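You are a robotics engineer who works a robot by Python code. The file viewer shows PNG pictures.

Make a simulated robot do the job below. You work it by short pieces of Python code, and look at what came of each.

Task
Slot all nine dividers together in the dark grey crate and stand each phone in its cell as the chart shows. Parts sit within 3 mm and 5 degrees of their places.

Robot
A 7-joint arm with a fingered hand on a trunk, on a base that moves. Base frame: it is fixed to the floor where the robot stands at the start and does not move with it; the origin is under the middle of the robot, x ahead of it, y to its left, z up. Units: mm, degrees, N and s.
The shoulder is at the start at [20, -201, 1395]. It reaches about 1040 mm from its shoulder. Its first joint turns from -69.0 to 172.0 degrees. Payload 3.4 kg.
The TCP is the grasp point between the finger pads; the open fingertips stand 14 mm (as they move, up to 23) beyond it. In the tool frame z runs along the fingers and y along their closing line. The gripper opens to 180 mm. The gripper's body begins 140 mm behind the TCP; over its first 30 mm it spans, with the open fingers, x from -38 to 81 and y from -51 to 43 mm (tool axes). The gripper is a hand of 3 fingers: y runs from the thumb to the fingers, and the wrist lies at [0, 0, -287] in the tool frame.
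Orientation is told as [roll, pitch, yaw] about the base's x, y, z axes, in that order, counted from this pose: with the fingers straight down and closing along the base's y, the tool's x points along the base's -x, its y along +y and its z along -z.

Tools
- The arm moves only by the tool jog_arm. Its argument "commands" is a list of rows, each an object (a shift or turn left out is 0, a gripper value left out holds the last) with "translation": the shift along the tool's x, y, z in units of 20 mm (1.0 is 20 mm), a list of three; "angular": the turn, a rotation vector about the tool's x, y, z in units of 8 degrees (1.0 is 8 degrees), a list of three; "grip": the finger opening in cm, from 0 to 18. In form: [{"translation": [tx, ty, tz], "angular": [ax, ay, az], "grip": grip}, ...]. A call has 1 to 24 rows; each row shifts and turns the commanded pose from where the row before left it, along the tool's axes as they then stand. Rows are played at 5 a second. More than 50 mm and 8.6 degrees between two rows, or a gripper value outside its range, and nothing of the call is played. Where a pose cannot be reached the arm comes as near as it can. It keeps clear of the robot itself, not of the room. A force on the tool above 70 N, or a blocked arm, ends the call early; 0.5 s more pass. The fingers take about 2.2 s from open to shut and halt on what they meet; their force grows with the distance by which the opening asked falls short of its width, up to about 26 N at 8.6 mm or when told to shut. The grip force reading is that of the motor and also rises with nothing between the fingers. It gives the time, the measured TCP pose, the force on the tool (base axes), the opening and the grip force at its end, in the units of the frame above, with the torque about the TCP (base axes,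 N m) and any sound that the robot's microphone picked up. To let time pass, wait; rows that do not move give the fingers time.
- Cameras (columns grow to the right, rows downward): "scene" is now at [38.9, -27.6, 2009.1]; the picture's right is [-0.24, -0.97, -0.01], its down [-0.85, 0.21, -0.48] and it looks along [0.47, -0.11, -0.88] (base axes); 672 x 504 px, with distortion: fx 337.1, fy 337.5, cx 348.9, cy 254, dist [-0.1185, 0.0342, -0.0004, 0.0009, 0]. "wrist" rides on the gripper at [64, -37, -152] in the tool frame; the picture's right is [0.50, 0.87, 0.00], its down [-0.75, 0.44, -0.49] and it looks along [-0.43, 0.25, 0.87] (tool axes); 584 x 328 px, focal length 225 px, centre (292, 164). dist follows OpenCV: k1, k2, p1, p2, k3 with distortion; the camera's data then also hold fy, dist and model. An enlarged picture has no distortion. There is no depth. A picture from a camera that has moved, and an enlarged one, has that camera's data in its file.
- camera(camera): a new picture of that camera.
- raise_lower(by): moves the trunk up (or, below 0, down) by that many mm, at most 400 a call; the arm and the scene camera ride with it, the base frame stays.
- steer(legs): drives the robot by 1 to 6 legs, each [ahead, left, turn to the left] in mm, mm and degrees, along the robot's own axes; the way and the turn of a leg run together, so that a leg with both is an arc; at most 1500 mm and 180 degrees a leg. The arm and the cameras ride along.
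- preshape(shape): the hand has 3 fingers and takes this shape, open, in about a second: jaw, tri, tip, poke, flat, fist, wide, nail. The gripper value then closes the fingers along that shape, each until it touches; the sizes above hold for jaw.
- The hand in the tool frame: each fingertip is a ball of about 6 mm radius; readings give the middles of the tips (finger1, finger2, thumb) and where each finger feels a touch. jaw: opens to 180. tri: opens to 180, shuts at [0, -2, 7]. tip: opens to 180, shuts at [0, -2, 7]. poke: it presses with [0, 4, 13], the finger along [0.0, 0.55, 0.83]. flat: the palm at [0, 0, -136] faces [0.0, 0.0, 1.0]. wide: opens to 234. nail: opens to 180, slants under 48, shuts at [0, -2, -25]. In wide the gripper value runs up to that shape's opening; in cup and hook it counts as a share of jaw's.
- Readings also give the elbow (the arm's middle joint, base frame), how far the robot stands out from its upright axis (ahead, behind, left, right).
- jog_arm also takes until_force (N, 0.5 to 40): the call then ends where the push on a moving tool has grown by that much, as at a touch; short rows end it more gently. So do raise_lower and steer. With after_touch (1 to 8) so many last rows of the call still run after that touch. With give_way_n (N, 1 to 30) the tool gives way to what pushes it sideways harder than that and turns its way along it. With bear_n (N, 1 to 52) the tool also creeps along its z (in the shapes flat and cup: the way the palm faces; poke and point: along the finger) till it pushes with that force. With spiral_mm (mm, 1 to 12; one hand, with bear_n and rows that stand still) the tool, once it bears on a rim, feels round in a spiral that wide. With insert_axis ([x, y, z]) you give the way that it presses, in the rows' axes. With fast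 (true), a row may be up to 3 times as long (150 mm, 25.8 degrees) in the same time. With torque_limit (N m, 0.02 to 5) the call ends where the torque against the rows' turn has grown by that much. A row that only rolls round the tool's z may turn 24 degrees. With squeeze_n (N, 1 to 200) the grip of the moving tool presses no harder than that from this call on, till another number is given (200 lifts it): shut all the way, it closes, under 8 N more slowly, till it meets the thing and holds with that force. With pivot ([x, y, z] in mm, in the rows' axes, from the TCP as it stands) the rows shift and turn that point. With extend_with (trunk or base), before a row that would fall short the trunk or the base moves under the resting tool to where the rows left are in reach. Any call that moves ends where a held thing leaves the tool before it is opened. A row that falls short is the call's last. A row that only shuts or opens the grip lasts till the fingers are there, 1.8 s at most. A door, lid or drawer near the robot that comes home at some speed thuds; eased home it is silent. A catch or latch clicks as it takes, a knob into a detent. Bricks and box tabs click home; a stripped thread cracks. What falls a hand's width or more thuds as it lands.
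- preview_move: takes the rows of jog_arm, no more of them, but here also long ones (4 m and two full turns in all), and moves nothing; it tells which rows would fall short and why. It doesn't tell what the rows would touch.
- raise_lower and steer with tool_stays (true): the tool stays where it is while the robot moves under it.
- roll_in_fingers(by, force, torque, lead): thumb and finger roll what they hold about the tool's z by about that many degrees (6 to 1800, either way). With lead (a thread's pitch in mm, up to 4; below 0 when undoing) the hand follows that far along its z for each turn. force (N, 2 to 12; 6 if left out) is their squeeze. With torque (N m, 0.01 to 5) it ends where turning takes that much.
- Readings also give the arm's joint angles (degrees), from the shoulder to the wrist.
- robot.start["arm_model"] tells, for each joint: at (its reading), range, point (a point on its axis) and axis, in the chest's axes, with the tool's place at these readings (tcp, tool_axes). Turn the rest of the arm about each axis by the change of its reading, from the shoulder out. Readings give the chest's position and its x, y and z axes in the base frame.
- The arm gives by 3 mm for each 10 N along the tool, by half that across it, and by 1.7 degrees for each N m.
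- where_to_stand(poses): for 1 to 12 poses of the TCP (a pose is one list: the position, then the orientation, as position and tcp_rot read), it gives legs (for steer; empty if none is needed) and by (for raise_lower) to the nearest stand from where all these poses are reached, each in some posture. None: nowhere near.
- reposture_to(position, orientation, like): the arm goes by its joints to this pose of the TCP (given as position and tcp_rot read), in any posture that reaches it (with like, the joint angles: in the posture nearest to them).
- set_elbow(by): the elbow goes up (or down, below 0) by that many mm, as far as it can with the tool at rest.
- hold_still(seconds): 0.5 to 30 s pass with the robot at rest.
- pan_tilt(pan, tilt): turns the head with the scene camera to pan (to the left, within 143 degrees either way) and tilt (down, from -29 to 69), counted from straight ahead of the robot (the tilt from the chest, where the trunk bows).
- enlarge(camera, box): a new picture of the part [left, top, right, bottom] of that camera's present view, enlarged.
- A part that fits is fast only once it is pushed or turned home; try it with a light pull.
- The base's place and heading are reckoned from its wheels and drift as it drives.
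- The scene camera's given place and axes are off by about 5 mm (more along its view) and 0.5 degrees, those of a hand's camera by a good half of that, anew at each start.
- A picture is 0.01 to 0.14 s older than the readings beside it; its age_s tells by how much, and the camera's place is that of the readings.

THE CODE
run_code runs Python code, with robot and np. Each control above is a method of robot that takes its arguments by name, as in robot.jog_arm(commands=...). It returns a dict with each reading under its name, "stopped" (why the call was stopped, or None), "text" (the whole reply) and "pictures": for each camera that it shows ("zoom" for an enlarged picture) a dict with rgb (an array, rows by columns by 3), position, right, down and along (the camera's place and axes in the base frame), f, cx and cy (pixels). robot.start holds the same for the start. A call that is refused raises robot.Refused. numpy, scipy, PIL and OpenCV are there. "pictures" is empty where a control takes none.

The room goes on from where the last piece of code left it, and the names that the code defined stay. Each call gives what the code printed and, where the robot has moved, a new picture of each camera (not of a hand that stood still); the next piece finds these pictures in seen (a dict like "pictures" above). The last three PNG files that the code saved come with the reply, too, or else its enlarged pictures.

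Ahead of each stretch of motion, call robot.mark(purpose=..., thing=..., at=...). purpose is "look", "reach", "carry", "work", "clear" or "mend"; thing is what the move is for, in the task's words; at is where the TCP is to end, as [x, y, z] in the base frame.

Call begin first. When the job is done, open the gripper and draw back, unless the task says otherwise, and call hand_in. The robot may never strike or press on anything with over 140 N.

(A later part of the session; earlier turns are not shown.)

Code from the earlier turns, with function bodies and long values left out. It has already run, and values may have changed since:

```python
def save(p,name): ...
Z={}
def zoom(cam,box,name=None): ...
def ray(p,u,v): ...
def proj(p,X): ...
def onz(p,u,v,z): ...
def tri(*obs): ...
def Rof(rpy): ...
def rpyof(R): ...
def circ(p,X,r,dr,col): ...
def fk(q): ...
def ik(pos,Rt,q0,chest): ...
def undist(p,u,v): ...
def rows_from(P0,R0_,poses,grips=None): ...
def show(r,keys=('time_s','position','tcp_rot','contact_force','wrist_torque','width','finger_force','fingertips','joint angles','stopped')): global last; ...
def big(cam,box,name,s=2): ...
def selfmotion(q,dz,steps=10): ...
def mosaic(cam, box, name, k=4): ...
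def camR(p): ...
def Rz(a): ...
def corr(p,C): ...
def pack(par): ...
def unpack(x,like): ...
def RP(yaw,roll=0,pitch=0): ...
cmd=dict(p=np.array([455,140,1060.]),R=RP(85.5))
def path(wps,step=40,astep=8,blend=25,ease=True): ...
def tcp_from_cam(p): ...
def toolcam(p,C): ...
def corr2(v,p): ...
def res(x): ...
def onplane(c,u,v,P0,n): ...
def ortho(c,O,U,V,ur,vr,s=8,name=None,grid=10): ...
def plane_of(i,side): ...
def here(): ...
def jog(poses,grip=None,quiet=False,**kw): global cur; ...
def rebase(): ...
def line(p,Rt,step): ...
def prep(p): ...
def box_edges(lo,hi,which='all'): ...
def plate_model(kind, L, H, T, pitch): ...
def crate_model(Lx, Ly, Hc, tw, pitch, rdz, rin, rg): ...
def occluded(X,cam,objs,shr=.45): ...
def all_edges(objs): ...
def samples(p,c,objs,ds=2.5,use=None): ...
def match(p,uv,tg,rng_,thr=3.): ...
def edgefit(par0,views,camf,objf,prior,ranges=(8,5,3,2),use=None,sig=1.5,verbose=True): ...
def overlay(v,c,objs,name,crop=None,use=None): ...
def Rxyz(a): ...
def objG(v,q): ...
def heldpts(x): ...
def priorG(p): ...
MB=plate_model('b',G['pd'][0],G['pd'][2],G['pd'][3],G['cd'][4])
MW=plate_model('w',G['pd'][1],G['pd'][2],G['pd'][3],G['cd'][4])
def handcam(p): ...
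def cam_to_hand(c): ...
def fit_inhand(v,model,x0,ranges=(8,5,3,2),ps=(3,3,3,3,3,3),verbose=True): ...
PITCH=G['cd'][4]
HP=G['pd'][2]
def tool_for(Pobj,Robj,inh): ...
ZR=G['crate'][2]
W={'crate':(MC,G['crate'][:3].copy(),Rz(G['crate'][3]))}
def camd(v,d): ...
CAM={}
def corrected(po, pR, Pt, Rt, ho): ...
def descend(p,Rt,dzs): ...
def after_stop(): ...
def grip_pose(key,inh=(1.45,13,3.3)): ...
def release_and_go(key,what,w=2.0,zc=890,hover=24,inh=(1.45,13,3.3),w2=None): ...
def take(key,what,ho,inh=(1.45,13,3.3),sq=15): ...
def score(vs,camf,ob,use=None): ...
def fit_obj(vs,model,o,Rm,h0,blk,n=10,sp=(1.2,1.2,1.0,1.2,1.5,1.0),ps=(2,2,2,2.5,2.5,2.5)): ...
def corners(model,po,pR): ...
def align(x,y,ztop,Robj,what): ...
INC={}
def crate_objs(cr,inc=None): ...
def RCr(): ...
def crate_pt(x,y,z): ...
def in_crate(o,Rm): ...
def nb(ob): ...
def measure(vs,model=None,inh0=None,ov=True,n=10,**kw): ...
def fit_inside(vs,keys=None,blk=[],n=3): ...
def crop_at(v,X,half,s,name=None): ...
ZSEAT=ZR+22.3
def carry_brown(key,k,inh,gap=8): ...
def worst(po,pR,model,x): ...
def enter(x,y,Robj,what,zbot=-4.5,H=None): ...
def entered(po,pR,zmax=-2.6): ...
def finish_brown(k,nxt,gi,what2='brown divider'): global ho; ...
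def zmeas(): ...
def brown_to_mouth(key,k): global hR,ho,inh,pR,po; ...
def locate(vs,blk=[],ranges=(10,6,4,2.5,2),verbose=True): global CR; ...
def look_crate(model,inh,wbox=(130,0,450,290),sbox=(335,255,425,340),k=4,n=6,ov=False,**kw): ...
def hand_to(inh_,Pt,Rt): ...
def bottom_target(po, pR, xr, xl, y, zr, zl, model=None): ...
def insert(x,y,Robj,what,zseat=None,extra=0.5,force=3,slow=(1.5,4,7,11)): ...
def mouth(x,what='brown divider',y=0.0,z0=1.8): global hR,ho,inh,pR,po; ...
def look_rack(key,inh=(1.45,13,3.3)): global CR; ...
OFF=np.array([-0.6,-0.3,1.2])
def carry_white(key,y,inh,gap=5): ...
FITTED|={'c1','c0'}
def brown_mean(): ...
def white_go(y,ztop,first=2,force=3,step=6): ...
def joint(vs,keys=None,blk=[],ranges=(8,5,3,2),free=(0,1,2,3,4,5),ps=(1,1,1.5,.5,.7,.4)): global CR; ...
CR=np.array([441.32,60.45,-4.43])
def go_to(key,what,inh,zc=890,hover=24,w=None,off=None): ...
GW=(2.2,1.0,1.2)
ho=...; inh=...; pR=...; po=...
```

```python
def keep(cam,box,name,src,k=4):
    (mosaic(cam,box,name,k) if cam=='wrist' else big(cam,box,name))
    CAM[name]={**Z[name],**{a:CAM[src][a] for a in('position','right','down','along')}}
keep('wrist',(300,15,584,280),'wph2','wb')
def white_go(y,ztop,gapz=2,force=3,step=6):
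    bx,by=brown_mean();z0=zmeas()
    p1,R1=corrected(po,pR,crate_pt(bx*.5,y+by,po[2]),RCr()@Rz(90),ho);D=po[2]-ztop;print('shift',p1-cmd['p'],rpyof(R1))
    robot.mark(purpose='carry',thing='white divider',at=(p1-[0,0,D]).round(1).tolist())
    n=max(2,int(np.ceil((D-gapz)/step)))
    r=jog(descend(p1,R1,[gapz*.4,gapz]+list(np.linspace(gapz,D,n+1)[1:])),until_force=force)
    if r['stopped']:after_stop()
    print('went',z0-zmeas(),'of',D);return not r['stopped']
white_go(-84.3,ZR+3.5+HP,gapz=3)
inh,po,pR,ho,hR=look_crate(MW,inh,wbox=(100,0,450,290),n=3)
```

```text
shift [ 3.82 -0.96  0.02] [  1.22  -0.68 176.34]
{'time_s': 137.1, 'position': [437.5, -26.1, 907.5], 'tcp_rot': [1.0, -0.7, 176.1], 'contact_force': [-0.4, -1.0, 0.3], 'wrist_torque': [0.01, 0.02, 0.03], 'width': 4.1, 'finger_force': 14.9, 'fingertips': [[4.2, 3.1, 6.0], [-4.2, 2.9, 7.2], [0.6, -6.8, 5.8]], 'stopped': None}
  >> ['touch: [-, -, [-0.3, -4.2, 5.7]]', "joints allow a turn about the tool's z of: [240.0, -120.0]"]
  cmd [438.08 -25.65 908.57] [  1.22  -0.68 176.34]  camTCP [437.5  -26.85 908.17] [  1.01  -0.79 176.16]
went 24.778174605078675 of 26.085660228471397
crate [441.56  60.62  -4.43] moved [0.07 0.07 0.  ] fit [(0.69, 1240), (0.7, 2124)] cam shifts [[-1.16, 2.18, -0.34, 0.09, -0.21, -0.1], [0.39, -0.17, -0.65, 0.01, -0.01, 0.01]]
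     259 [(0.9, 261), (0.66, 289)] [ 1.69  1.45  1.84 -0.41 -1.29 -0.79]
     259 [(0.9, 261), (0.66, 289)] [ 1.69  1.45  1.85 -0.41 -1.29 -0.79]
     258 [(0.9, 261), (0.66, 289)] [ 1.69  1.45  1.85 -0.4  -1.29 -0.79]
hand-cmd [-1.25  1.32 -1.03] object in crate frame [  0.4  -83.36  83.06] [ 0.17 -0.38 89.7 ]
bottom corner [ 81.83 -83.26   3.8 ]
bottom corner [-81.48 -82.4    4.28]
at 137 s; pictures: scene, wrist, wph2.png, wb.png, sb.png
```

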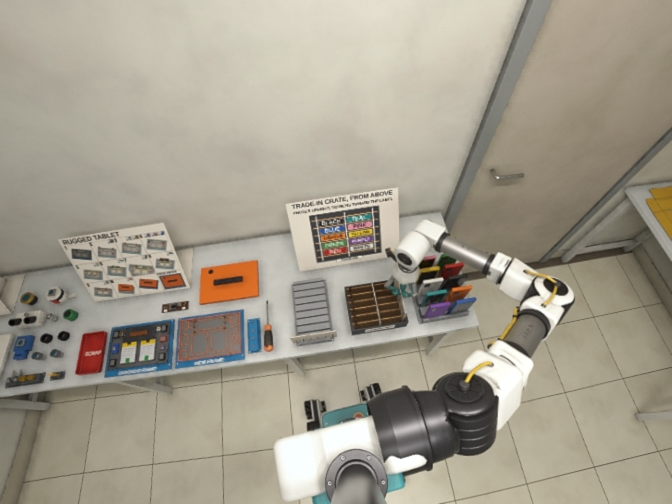

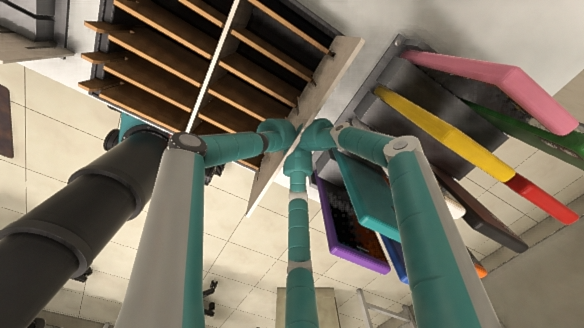

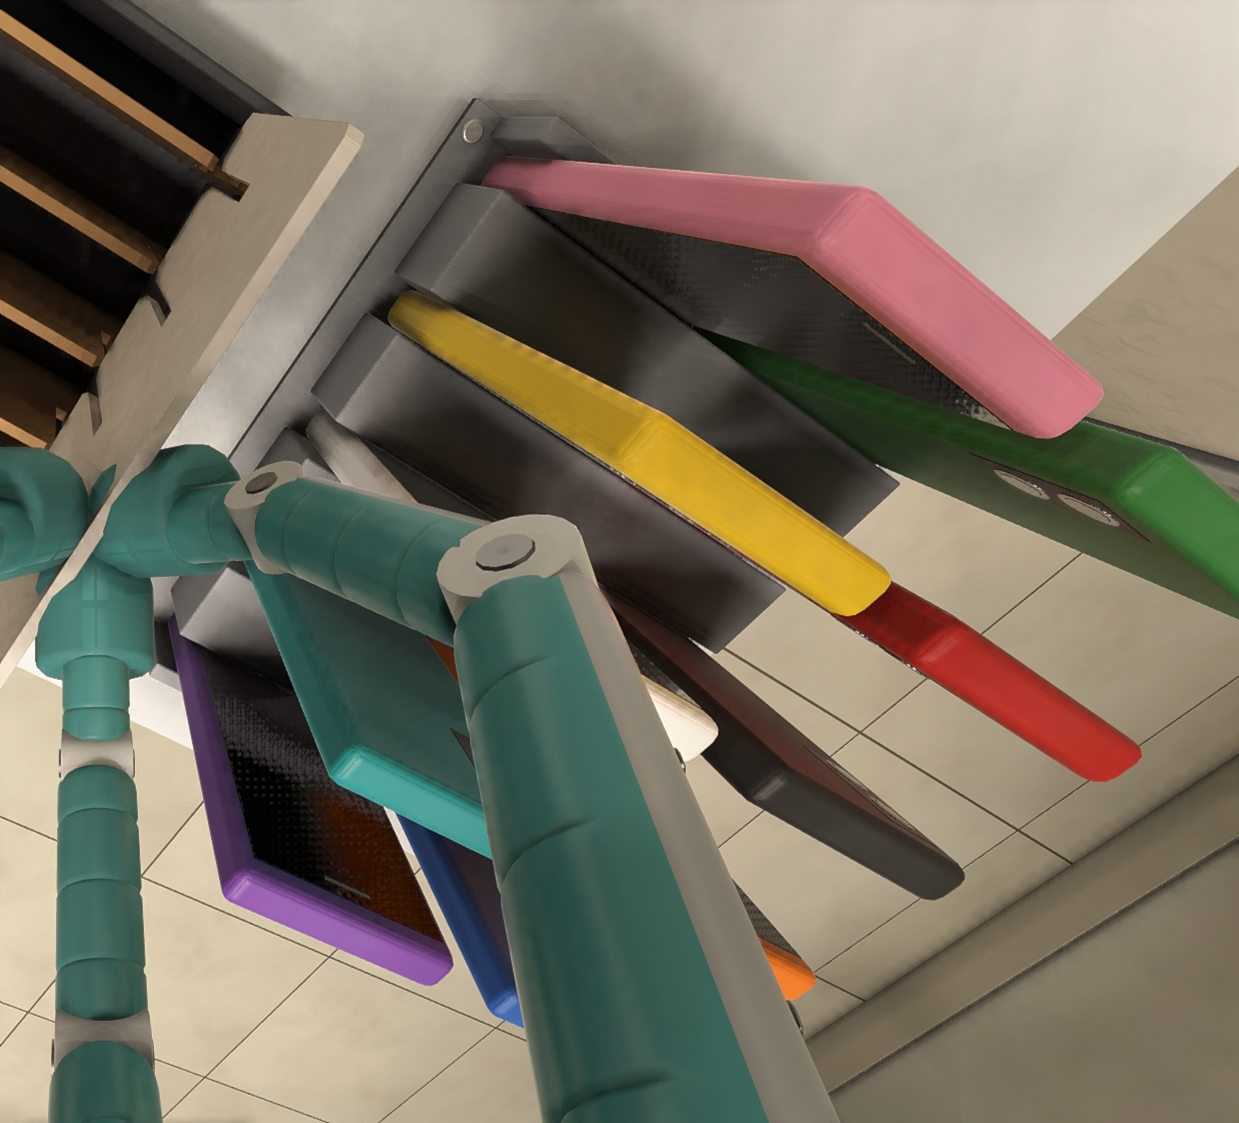

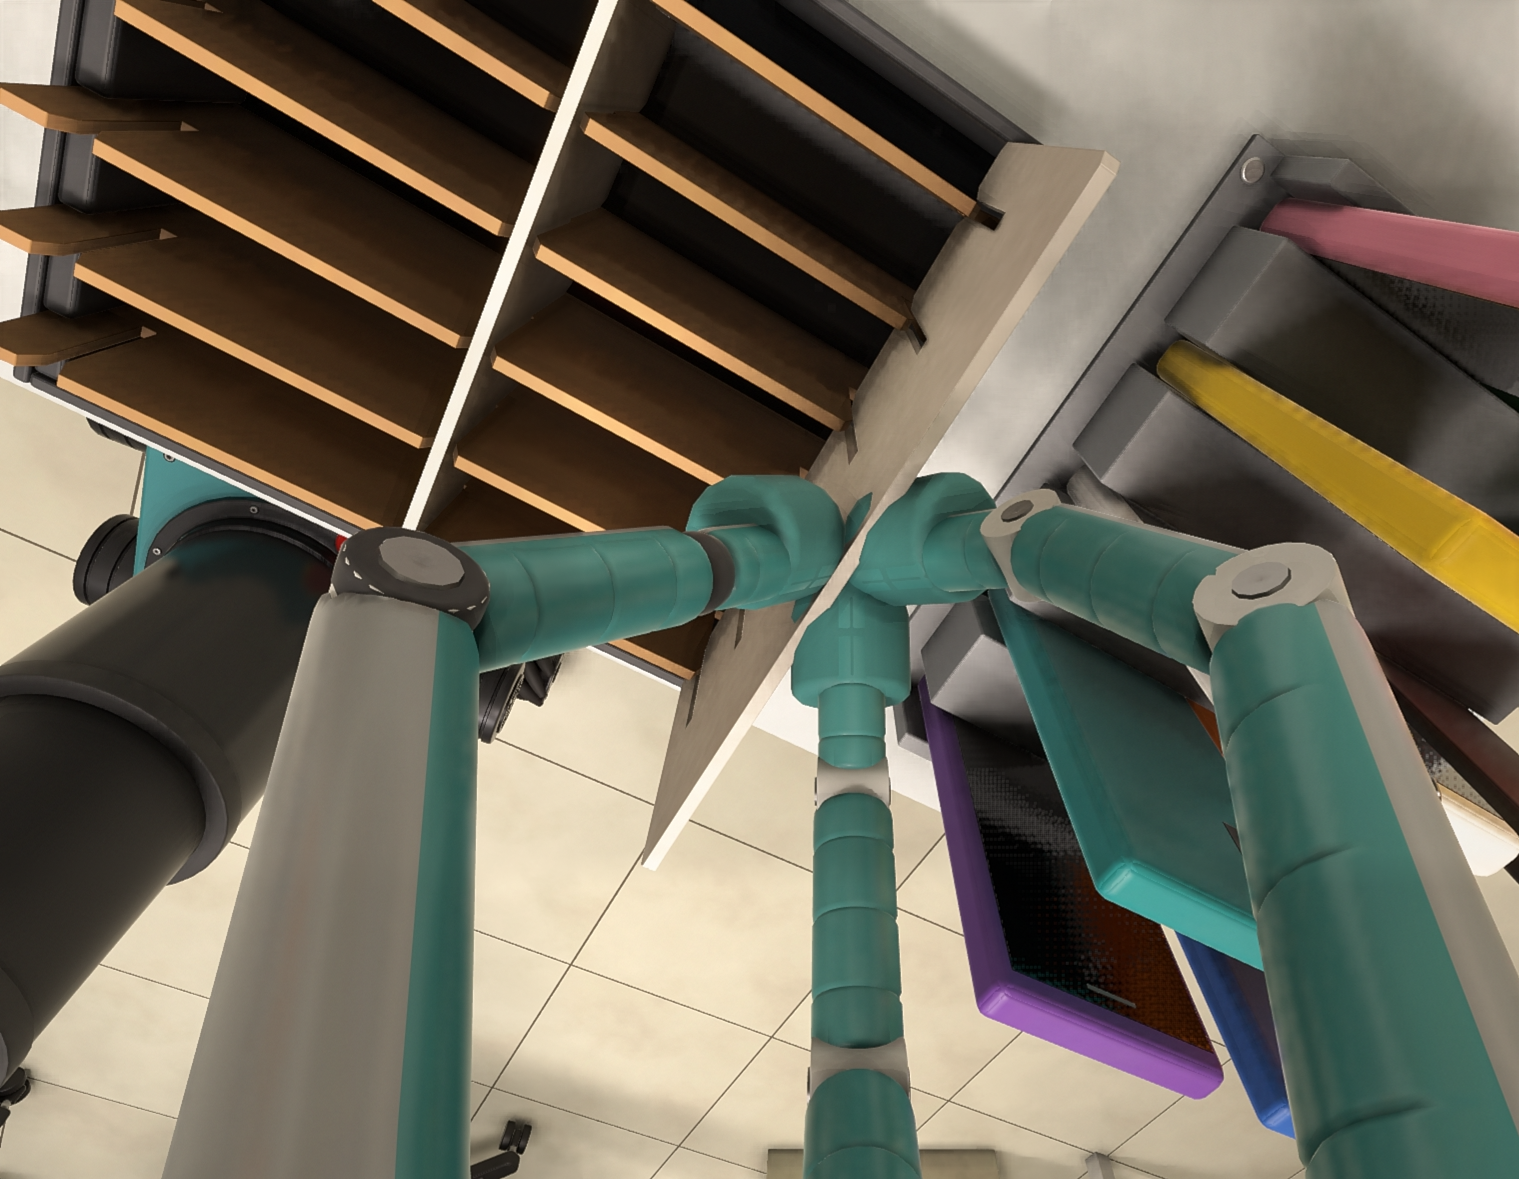

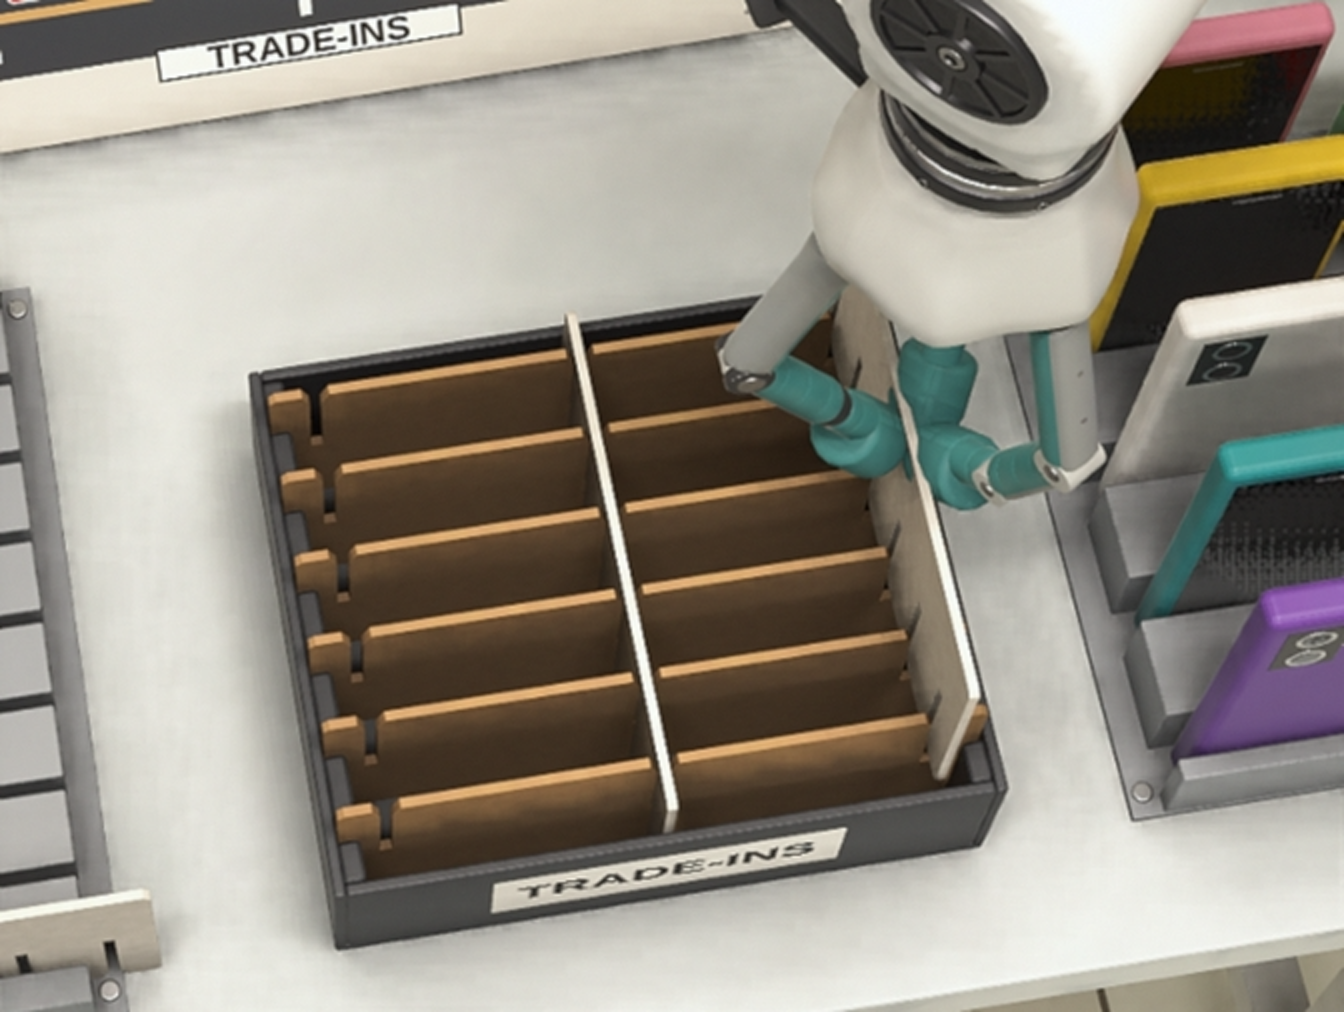

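```python
def white_home(y,key):
    ok=white_go(y,ZSEAT+11+inh[2],gapz=1.5,force=4,step=5)
    if not ok: return False
    robot.mark(purpose='clear',thing='white divider',at=cmd['p'].round(1).tolist())
    jog([(cmd['p'],cmd['R'])],grip=1.2)
    big('scene',(335,255,425,340),'sb');mosaic('wrist',(100,0,480,290),'wb',3)
    INC[key]=(MW,np.array([0,y+.5,22.2,0,0,90.]));joint(['wb','sb'],free=(0,1),ranges=(5,3,2));fit_inside(['wb','sb'],[key],n=4);FITTED.add(key);return True
white_home(-84.3,'wR')
```

```text
shift [-0.49 -0.45  0.02] [  1.61  -0.51 176.64]
{'time_s': 140.0, 'position': [436.7, -25.8, 861.4], 'tcp_rot': [1.4, -0.9, 176.5], 'contact_force': [0.2, -0.8, -0.7], 'wrist_torque': [-0.01, -0.03, -0.01], 'width': 4.1, 'finger_force': 14.7, 'fingertips': [[4.2, 3.1, 6.0], [-4.2, 2.9, 7.2], [0.6, -6.8, 5.8]], 'stopped': None}
  >> ['touch: [-, -, [0.5, -4.5, 6.7]]', "joints allow a turn about the tool's z of: [260.0, -120.0]"]
  cmd [437.59 -26.1  860.67] [  1.61  -0.51 176.64]  camTCP [435.96 -26.94 861.45] [  1.45  -0.84 176.58]
went 46.41304665225664 of 47.913066880505085
{'time_s': 141.5, 'position': [436.9, -25.5, 861.5], 'tcp_rot': [1.4, -0.9, 176.5], 'contact_force': [-0.2, -0.1, -0.3], 'wrist_torque': [-0.01, -0.01, -0.02], 'width': 10.2, 'finger_force': 0.1, 'fingertips': [[6.5, 6.5, 7.2], [-8.9, 5.7, 7.2], [-0.5, -9.9, 6.5]], 'stopped': None}
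  >> ['mean force: [0.0, -0.32, -0.13]', "joints allow a turn about the tool's z of: [260.0, -120.0]"]
  cmd [437.59 -26.1  860.67] [  1.61  -0.51 176.64]  camTCP [436.09 -26.51 861.48] [  1.44  -0.8  176.6 ]
fit [(0.6, 1261), (0.76, 2411)] crate [441.4   60.62  -4.46] [-0.15 -0.   -0.03] [[-0.55, -0.43, 0.48, 0.05, 0.02, -0.02], [0.53, -0.22, -0.29, 0.02, 0.0, 0.0]]
   c5 [66.82  0.69 22.32  0.05 -0.01 -0.01]
   c4 [39.95  0.68 22.24  0.05  0.13  0.01]
   c3 [13.14  0.75 22.26  0.04  0.78 -0.01]
   c2 [-13.61   0.65  22.15   0.02  -0.4   -0.03]
   c1 [-40.32   0.7   22.16  -0.02  -0.05  -0.01]
   c0 [-67.18   0.68  22.19   0.     0.28   0.13]
   wM [ 0.01  0.5  21.99  0.02 -0.06 89.92]
   wR [ -0.07 -83.99  22.2    0.     0.    90.  ]
     51 [(0.53, 164), (0.39, 159)] [  1.01 -84.04  21.94  -0.1    2.39  89.96]
     51 [(0.54, 162), (0.38, 161)] [  0.88 -84.07  21.81   0.06   2.38  89.92]
     50 [(0.54, 162), (0.37, 162)] [  0.9  -84.07  21.82   0.06   2.38  89.92]
at 141 s; pictures: scene, wrist, sb.png, wb.png
```

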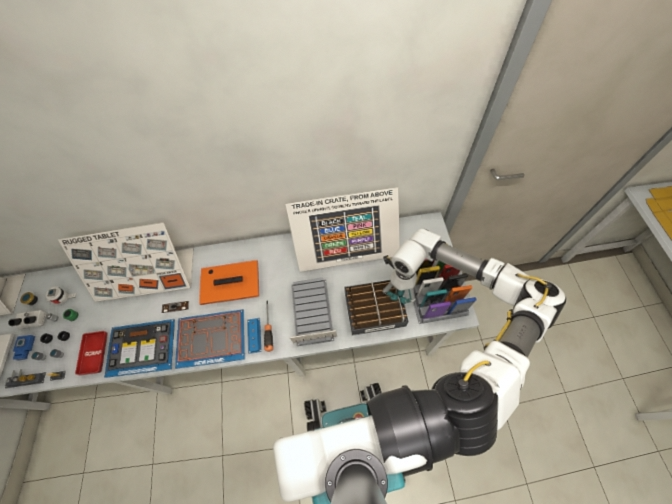

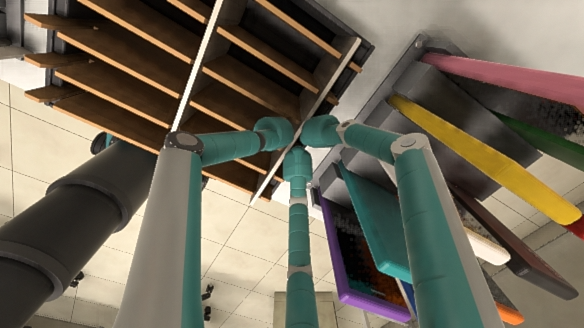

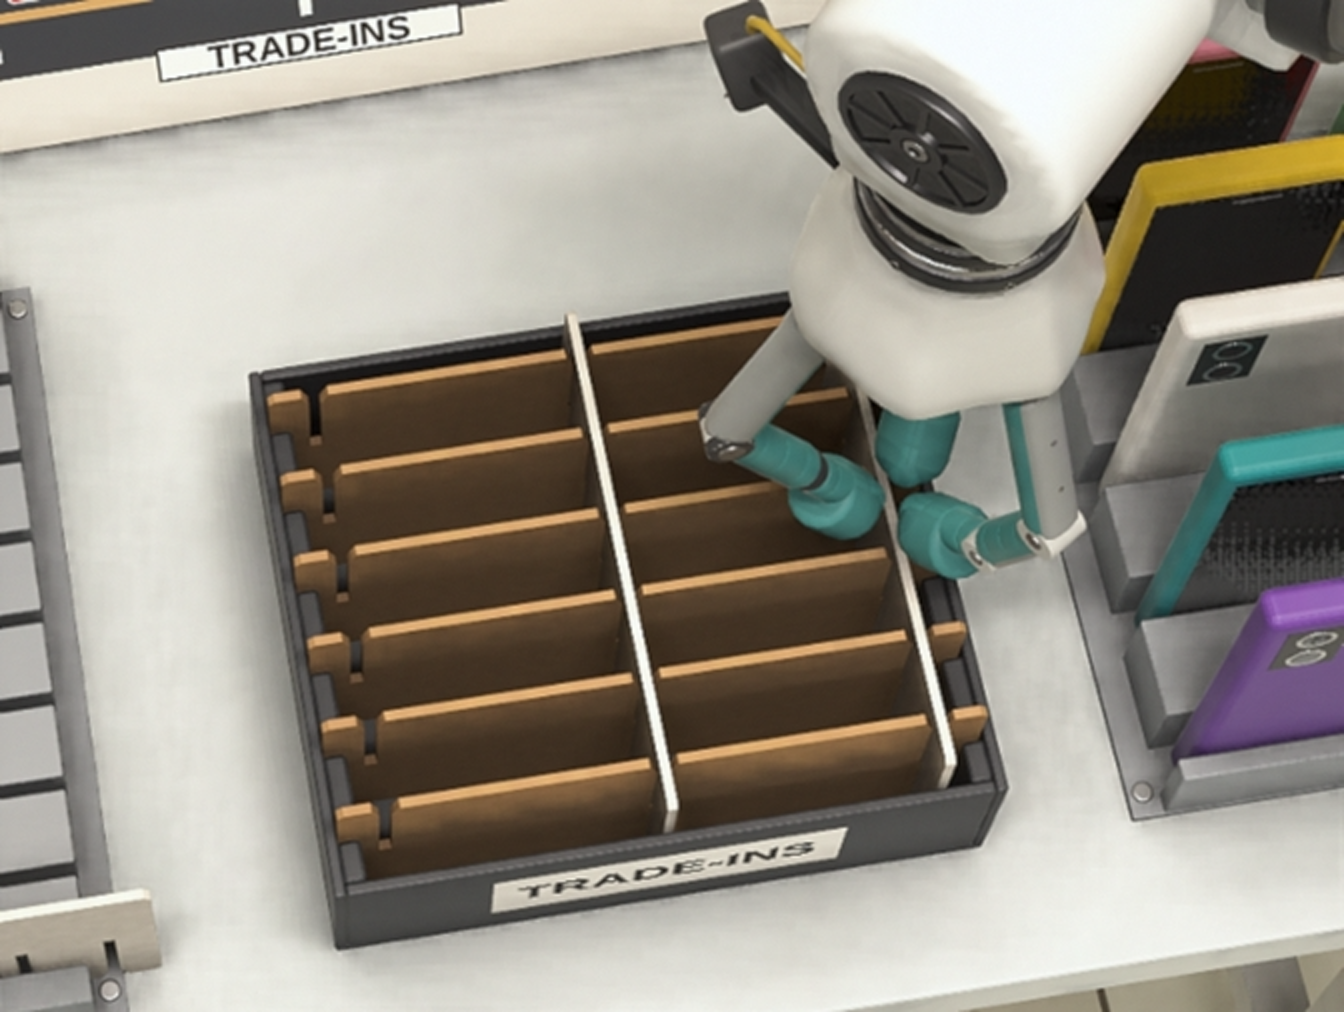

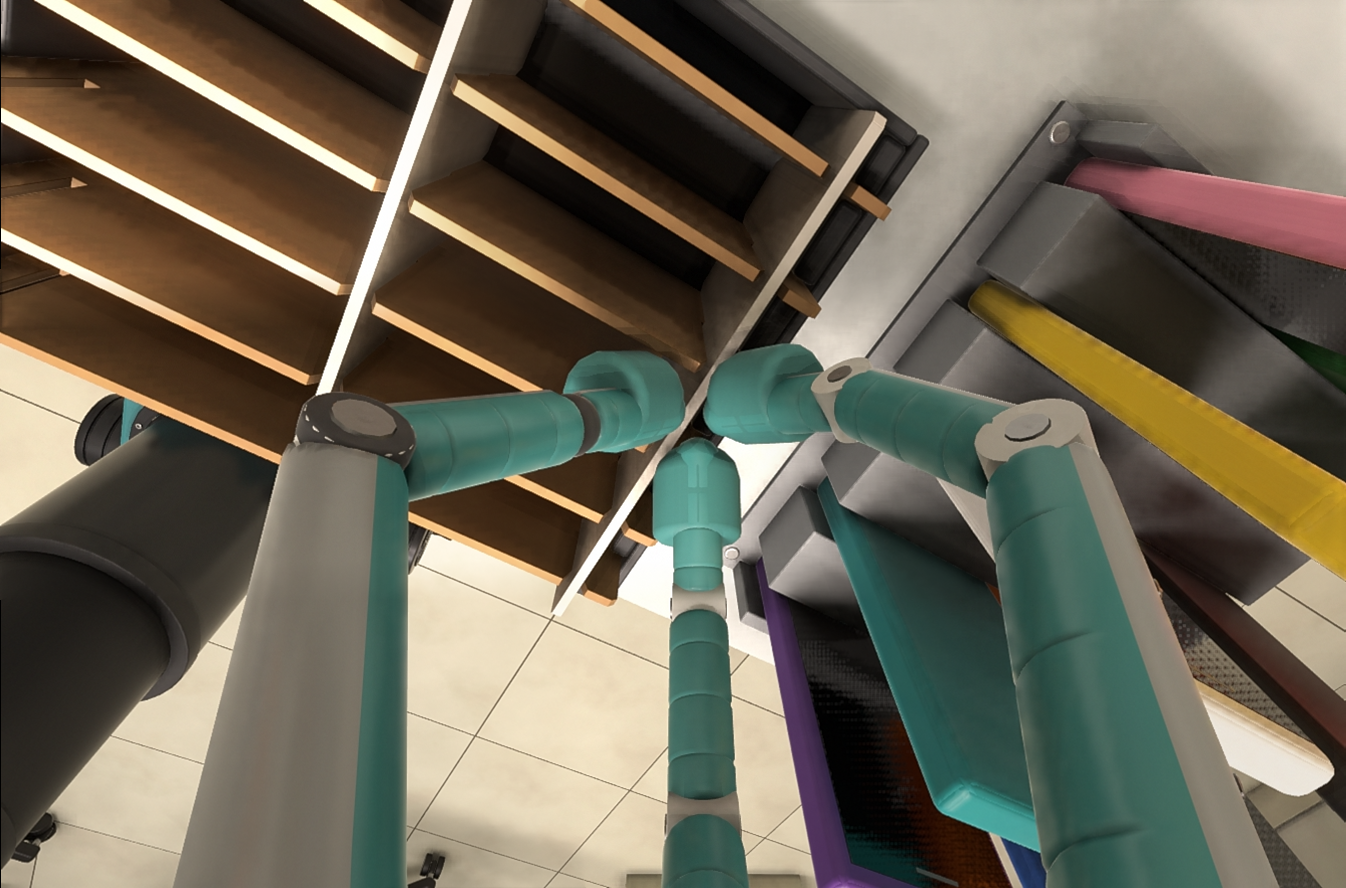

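```python
import inspect
INC['wR']=(MW,np.array([0,-84,22.2,0,0,90.]))
GW=(2.2,1.0,1.2)
print(W['r1'][1], grip_pose('r1',GW)[0], rpyof(grip_pose('r1',GW)[1]))
r=go_to('r1','white divider',GW,w=1.6)
ho=look_rack('r1',GW)
```

```text
[378.73 305.48 846.27] [376.46 304.66 845.07] [ 0.    0.   85.59]
{'time_s': 145.0, 'position': [376.9, 305.2, 867.1], 'tcp_rot': [0.2, 0.2, 85.3], 'contact_force': [0.1, 1.3, 0.3], 'wrist_torque': [0.0, 0.01, 0.01], 'width': 15.5, 'finger_force': 0.0, 'fingertips': [[12.4, 7.5, 7.3], [-12.7, 7.0, 6.1], [-0.2, -13.6, 6.3]], 'stopped': None}
  >> ["joints allow a turn about the tool's z of: [120.0, -260.0]"]
  cmd [377.06 304.96 867.87] [ 0.    0.   85.59]  camTCP [377.89 305.35 868.56] [ 0.34  0.24 85.33]
crate [441.4   60.62  -4.46] moved [0. 0. 0.] fit [(0.85, 258)] cam shifts [[0.39, -0.07, 0.32, 0.0, -0.0, 0.03]]
hand-cmd [1.19 0.31 1.  ] to go [ -1.79  -0.61 -23.8 ]
at 145 s; pictures: scene, wrist, wa.png
```

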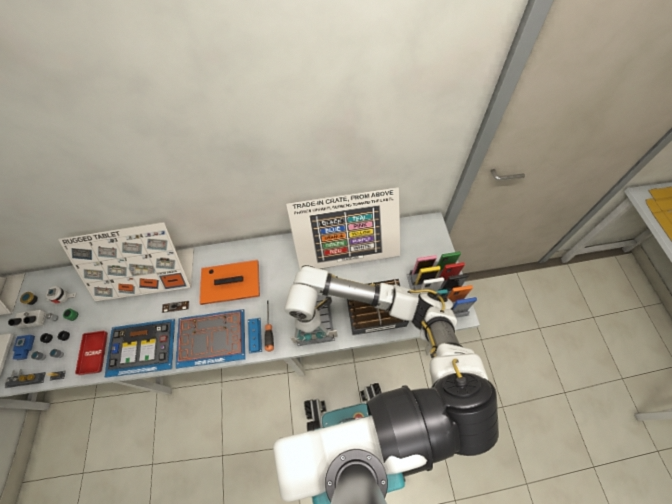

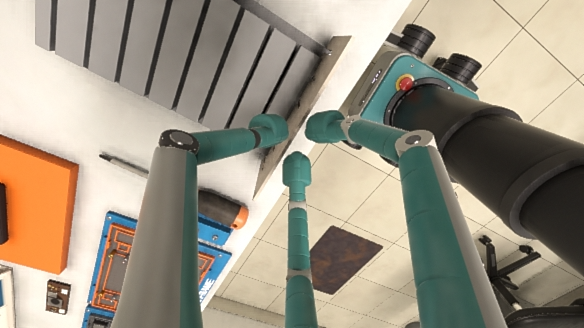

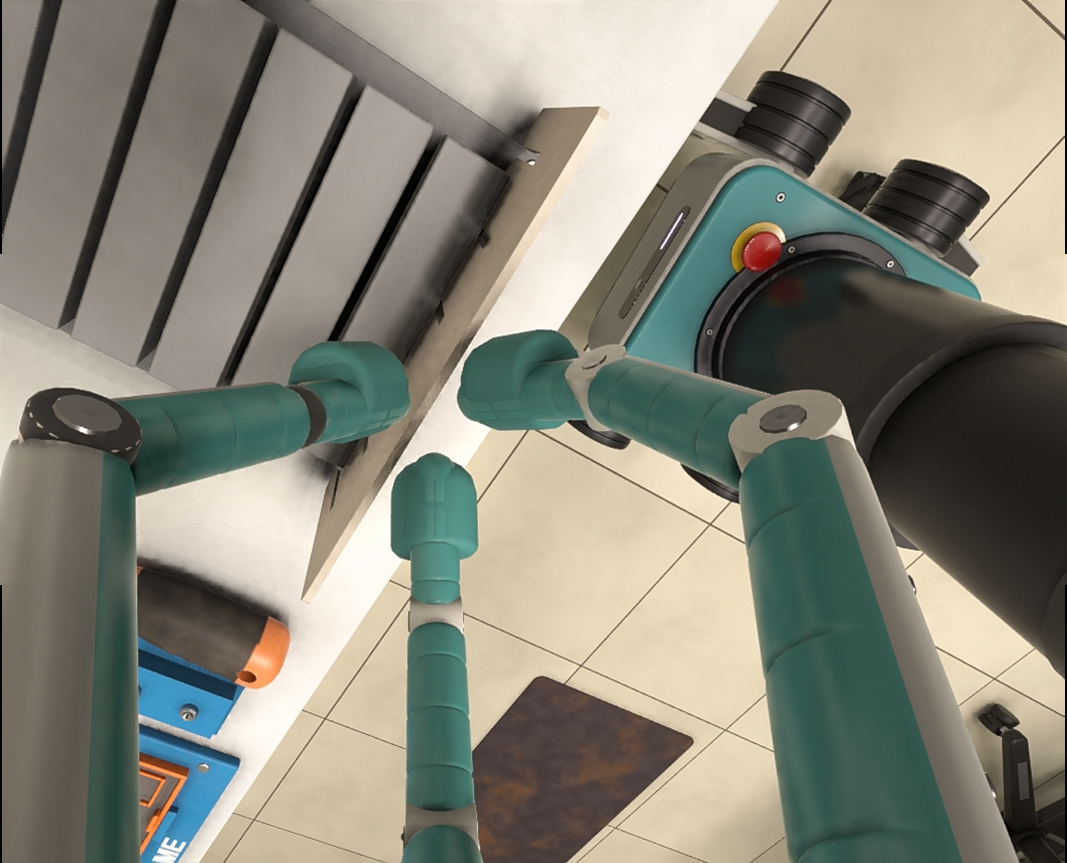

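```python
ok=take('r1','white divider',ho,inh=GW)
print(ok)
if ok:
    inh=np.array([1.2,0,1.0,0,0,0.])
    carry_white('r1',84.8,inh,gap=8)
    inh,po,pR,ho,hR=look_crate(MW,inh,wbox=(130,0,480,290),n=8,ov=True)
```

```text
{'time_s': 146.5, 'position': [376.9, 304.3, 844.4], 'tcp_rot': [0.3, 0.2, 85.4], 'contact_force': [-0.5, -1.0, -0.2], 'wrist_torque': [0.03, -0.04, 0.0], 'width': 15.5, 'finger_force': 0.1, 'fingertips': [[12.4, 7.5, 7.3], [-12.7, 7.0, 6.1], [-0.2, -13.6, 6.3]], 'stopped': None}
  >> ["joints allow a turn about the tool's z of: [120.0, -260.0]"]
  cmd [375.26 304.34 844.07] [ 0.    0.   85.59]  camTCP [377.16 304.11 845.71] [ 0.29  0.16 85.4 ]
{'time_s': 147.8, 'position': [376.8, 304.3, 844.1], 'tcp_rot': [0.3, 0.2, 85.4], 'contact_force': [0.4, 0.5, 0.5], 'wrist_torque': [-0.05, 0.02, 0.0], 'width': 2.1, 'finger_force': 15.0, 'fingertips': [[2.7, 2.9, 7.3], [-3.9, 3.6, 7.3], [-0.1, -6.6, 6.8]], 'stopped': None}
  >> ['mean force: [-0.03, 0.21, 0.09]', 'touch: [-, -, [0.1, -4.4, 7.1]]', "joints allow a turn about the tool's z of: [120.0, -260.0]"]
  cmd [375.26 304.34 844.07] [ 0.    0.   85.59]  camTCP [377.03 304.11 845.42] [ 0.29  0.15 85.42]
True
19 every row is in reach
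{'time_s': 152.2, 'position': [448.6, 143.2, 934.6], 'tcp_rot': [0.1, 0.2, 175.2], 'contact_force': [0.0, 0.1, -0.1], 'wrist_torque': [0.01, -0.03, -0.02], 'width': 1.9, 'finger_force': 14.6, 'fingertips': [[2.7, 2.9, 7.3], [-4.9, 2.8, 8.2], [-0.1, -6.6, 6.8]], 'stopped': None}
  >> ['touch: [-, -, [-0.3, -3.3, 7.1]]', "joints allow a turn about the tool's z of: [220.0, -150.0]"]
  cmd [447.31 143.47 934.64] [  0.     0.   175.54]  camTCP [449.03 144.37 934.75] [  0.     0.14 175.26]
crate [441.62  61.48  -4.46] moved [0.22 0.85 0.  ] fit [(0.81, 1565), (0.75, 2202)] cam shifts [[-1.32, -0.71, 0.45, -0.0, 0.05, -0.05], [0.62, 0.24, -0.45, 0.04, -0.0, 0.01]]
     80 [(0.54, 273), (0.34, 320)] [ 2.76  1.66  3.1  -1.06 -1.07 -1.18]
     63 [(0.34, 279), (0.47, 312)] [ 2.42  1.69  1.77  0.81  2.57 -1.59]
     17 [(0.42, 298), (0.24, 319)] [ 2.34  6.8   0.73 -5.87  0.07  0.03]
hand-cmd [0.23 0.26 0.62] object in crate frame [ -2.14  85.22 112.04] [-1.14 -1.07 88.49]
bottom corner [81.08 84.47 34.68]
bottom corner [-82.14  88.83  31.42]
at 152 s; pictures: scene, wrist, sb.png, ov0.png, ov1.png
```

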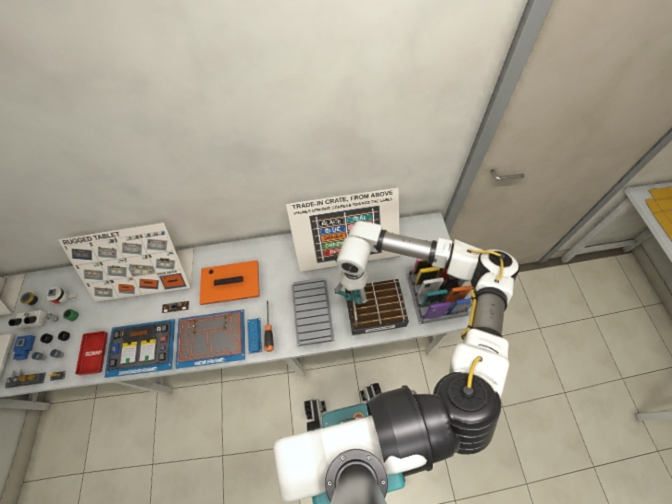

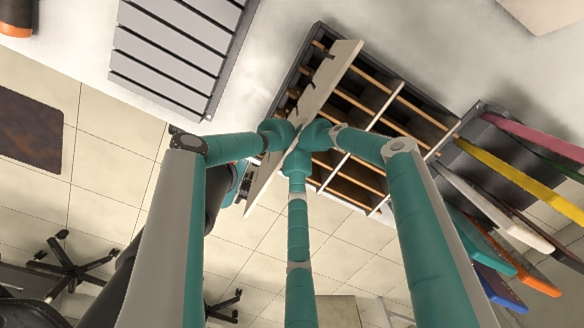

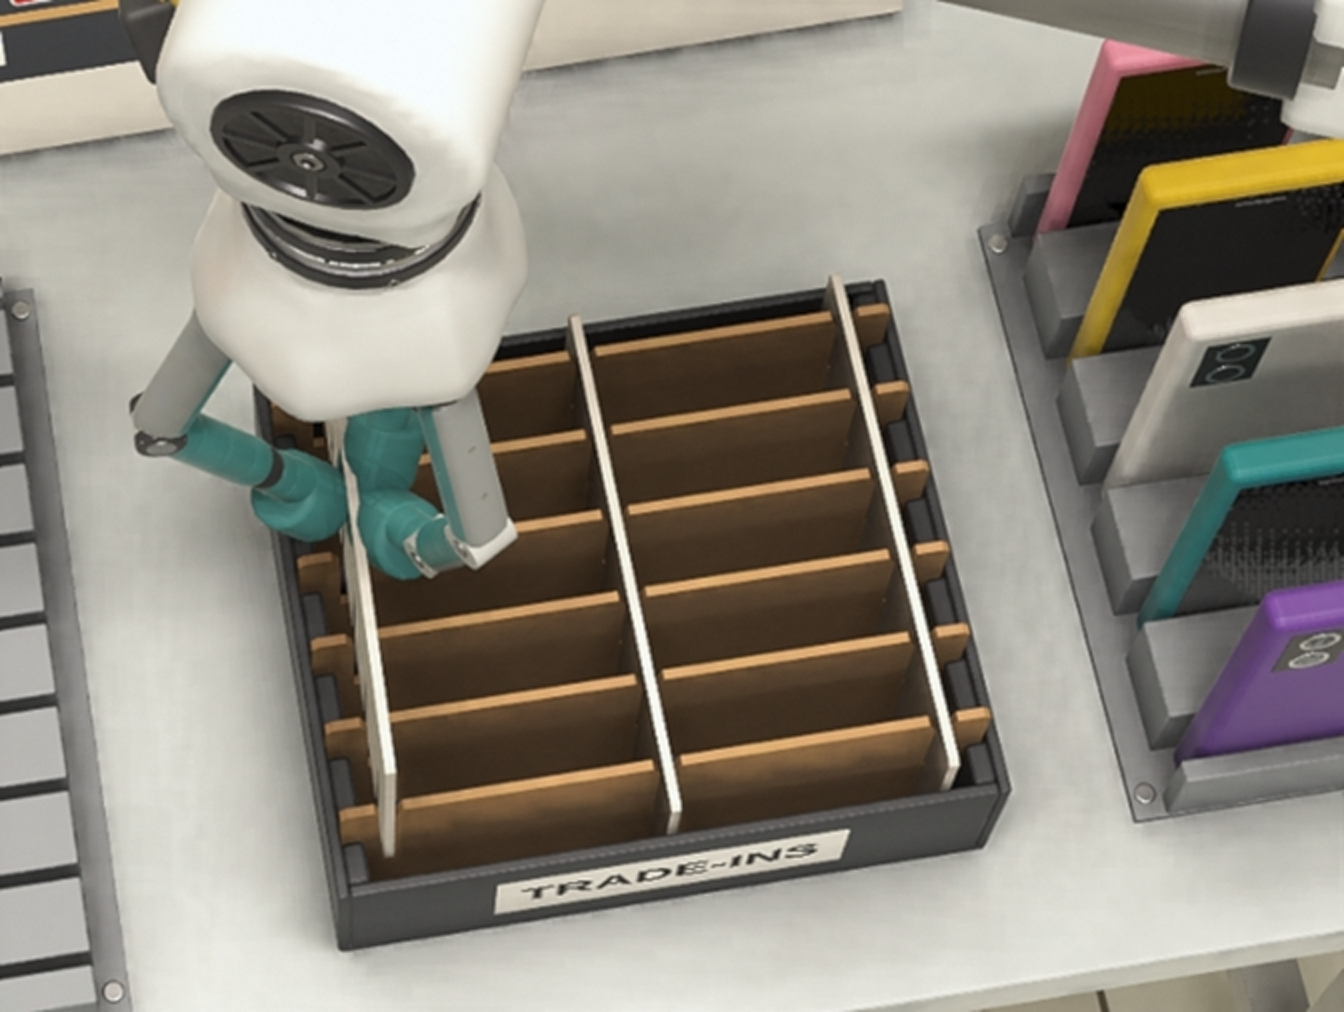

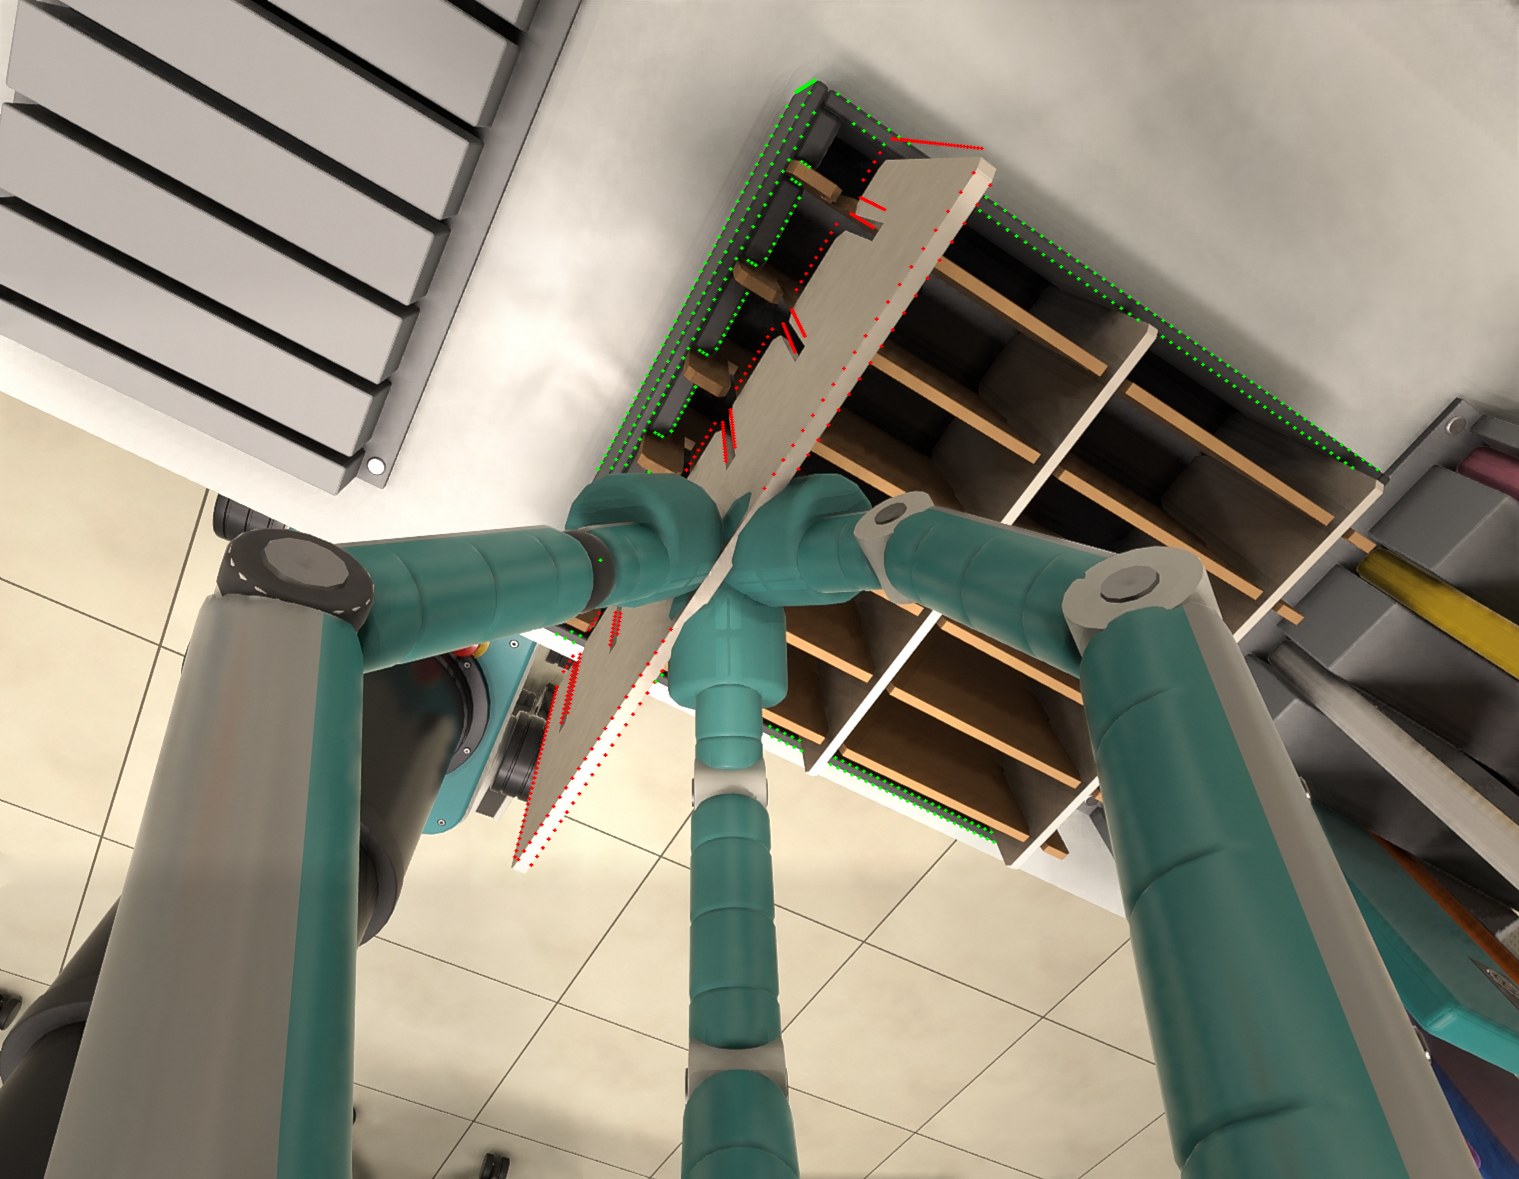

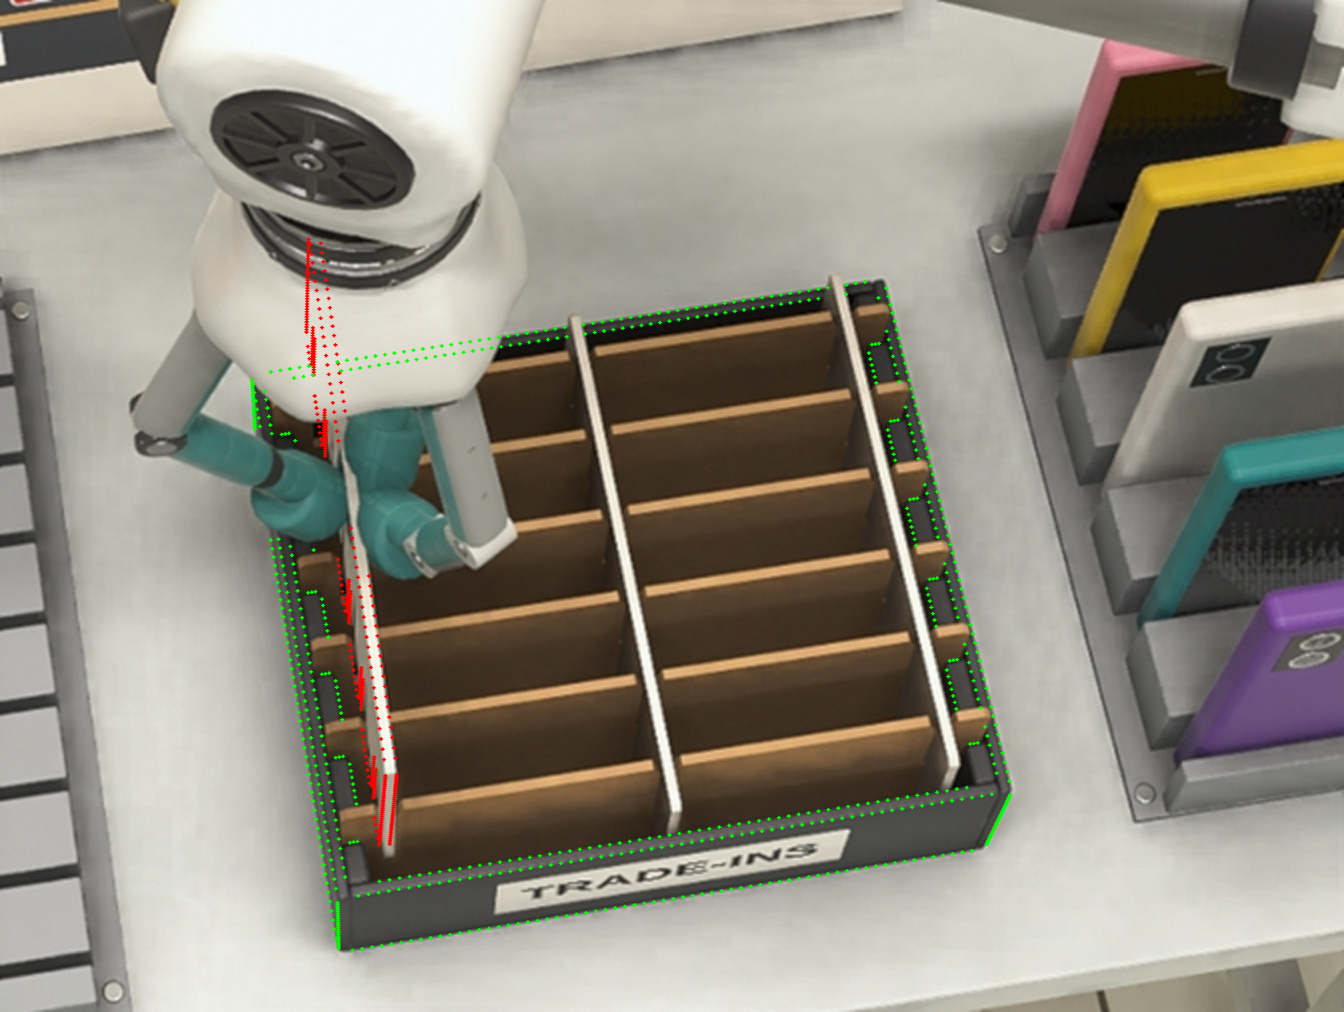

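```python
stat=crate_objs(CR)+list(W.values())
o,Rm=cam_to_hand(CAM['wb'])
h2=fit_obj(['wb','sb'],MW,o,Rm,np.array([1.8,2,1.0,-2,0,-1.]),nb(stat),n=24,sp=(1,2.5,1.5,2.5,2,1.2),ps=(2,4,3,5,3,3))
po,pR=o+Rm@h2[:3],Rm@Rxyz(h2[3:]);ho,hR=o,Rm;inh=h2
print(in_crate(po,pR));corners(MW,po,pR)
for i,v in enumerate(['wb','sb']):overlay(v,CAM[v],[(MW,po,pR)]+stat,'ov%d'%i,use=[0,1])
```

```text
245 [(0.93, 276), (0.53, 318)] [ 2.19  2.05  0.78  1.17 -0.27 -1.74]
     245 [(0.93, 276), (0.53, 318)] [ 2.19  2.05  0.78  1.17 -0.27 -1.74]
     244 [(0.92, 276), (0.53, 319)] [ 2.23  2.12  0.96  1.08 -0.27 -1.72]
(array([ -2.53,  84.66, 109.72]), array([ 1.09, -0.27, 87.93]))
bottom corner [77.57 82.13 29.16]
bottom corner [-85.61  88.03  32.26]
at 152 s; pictures: ov0.png, ov1.png
```

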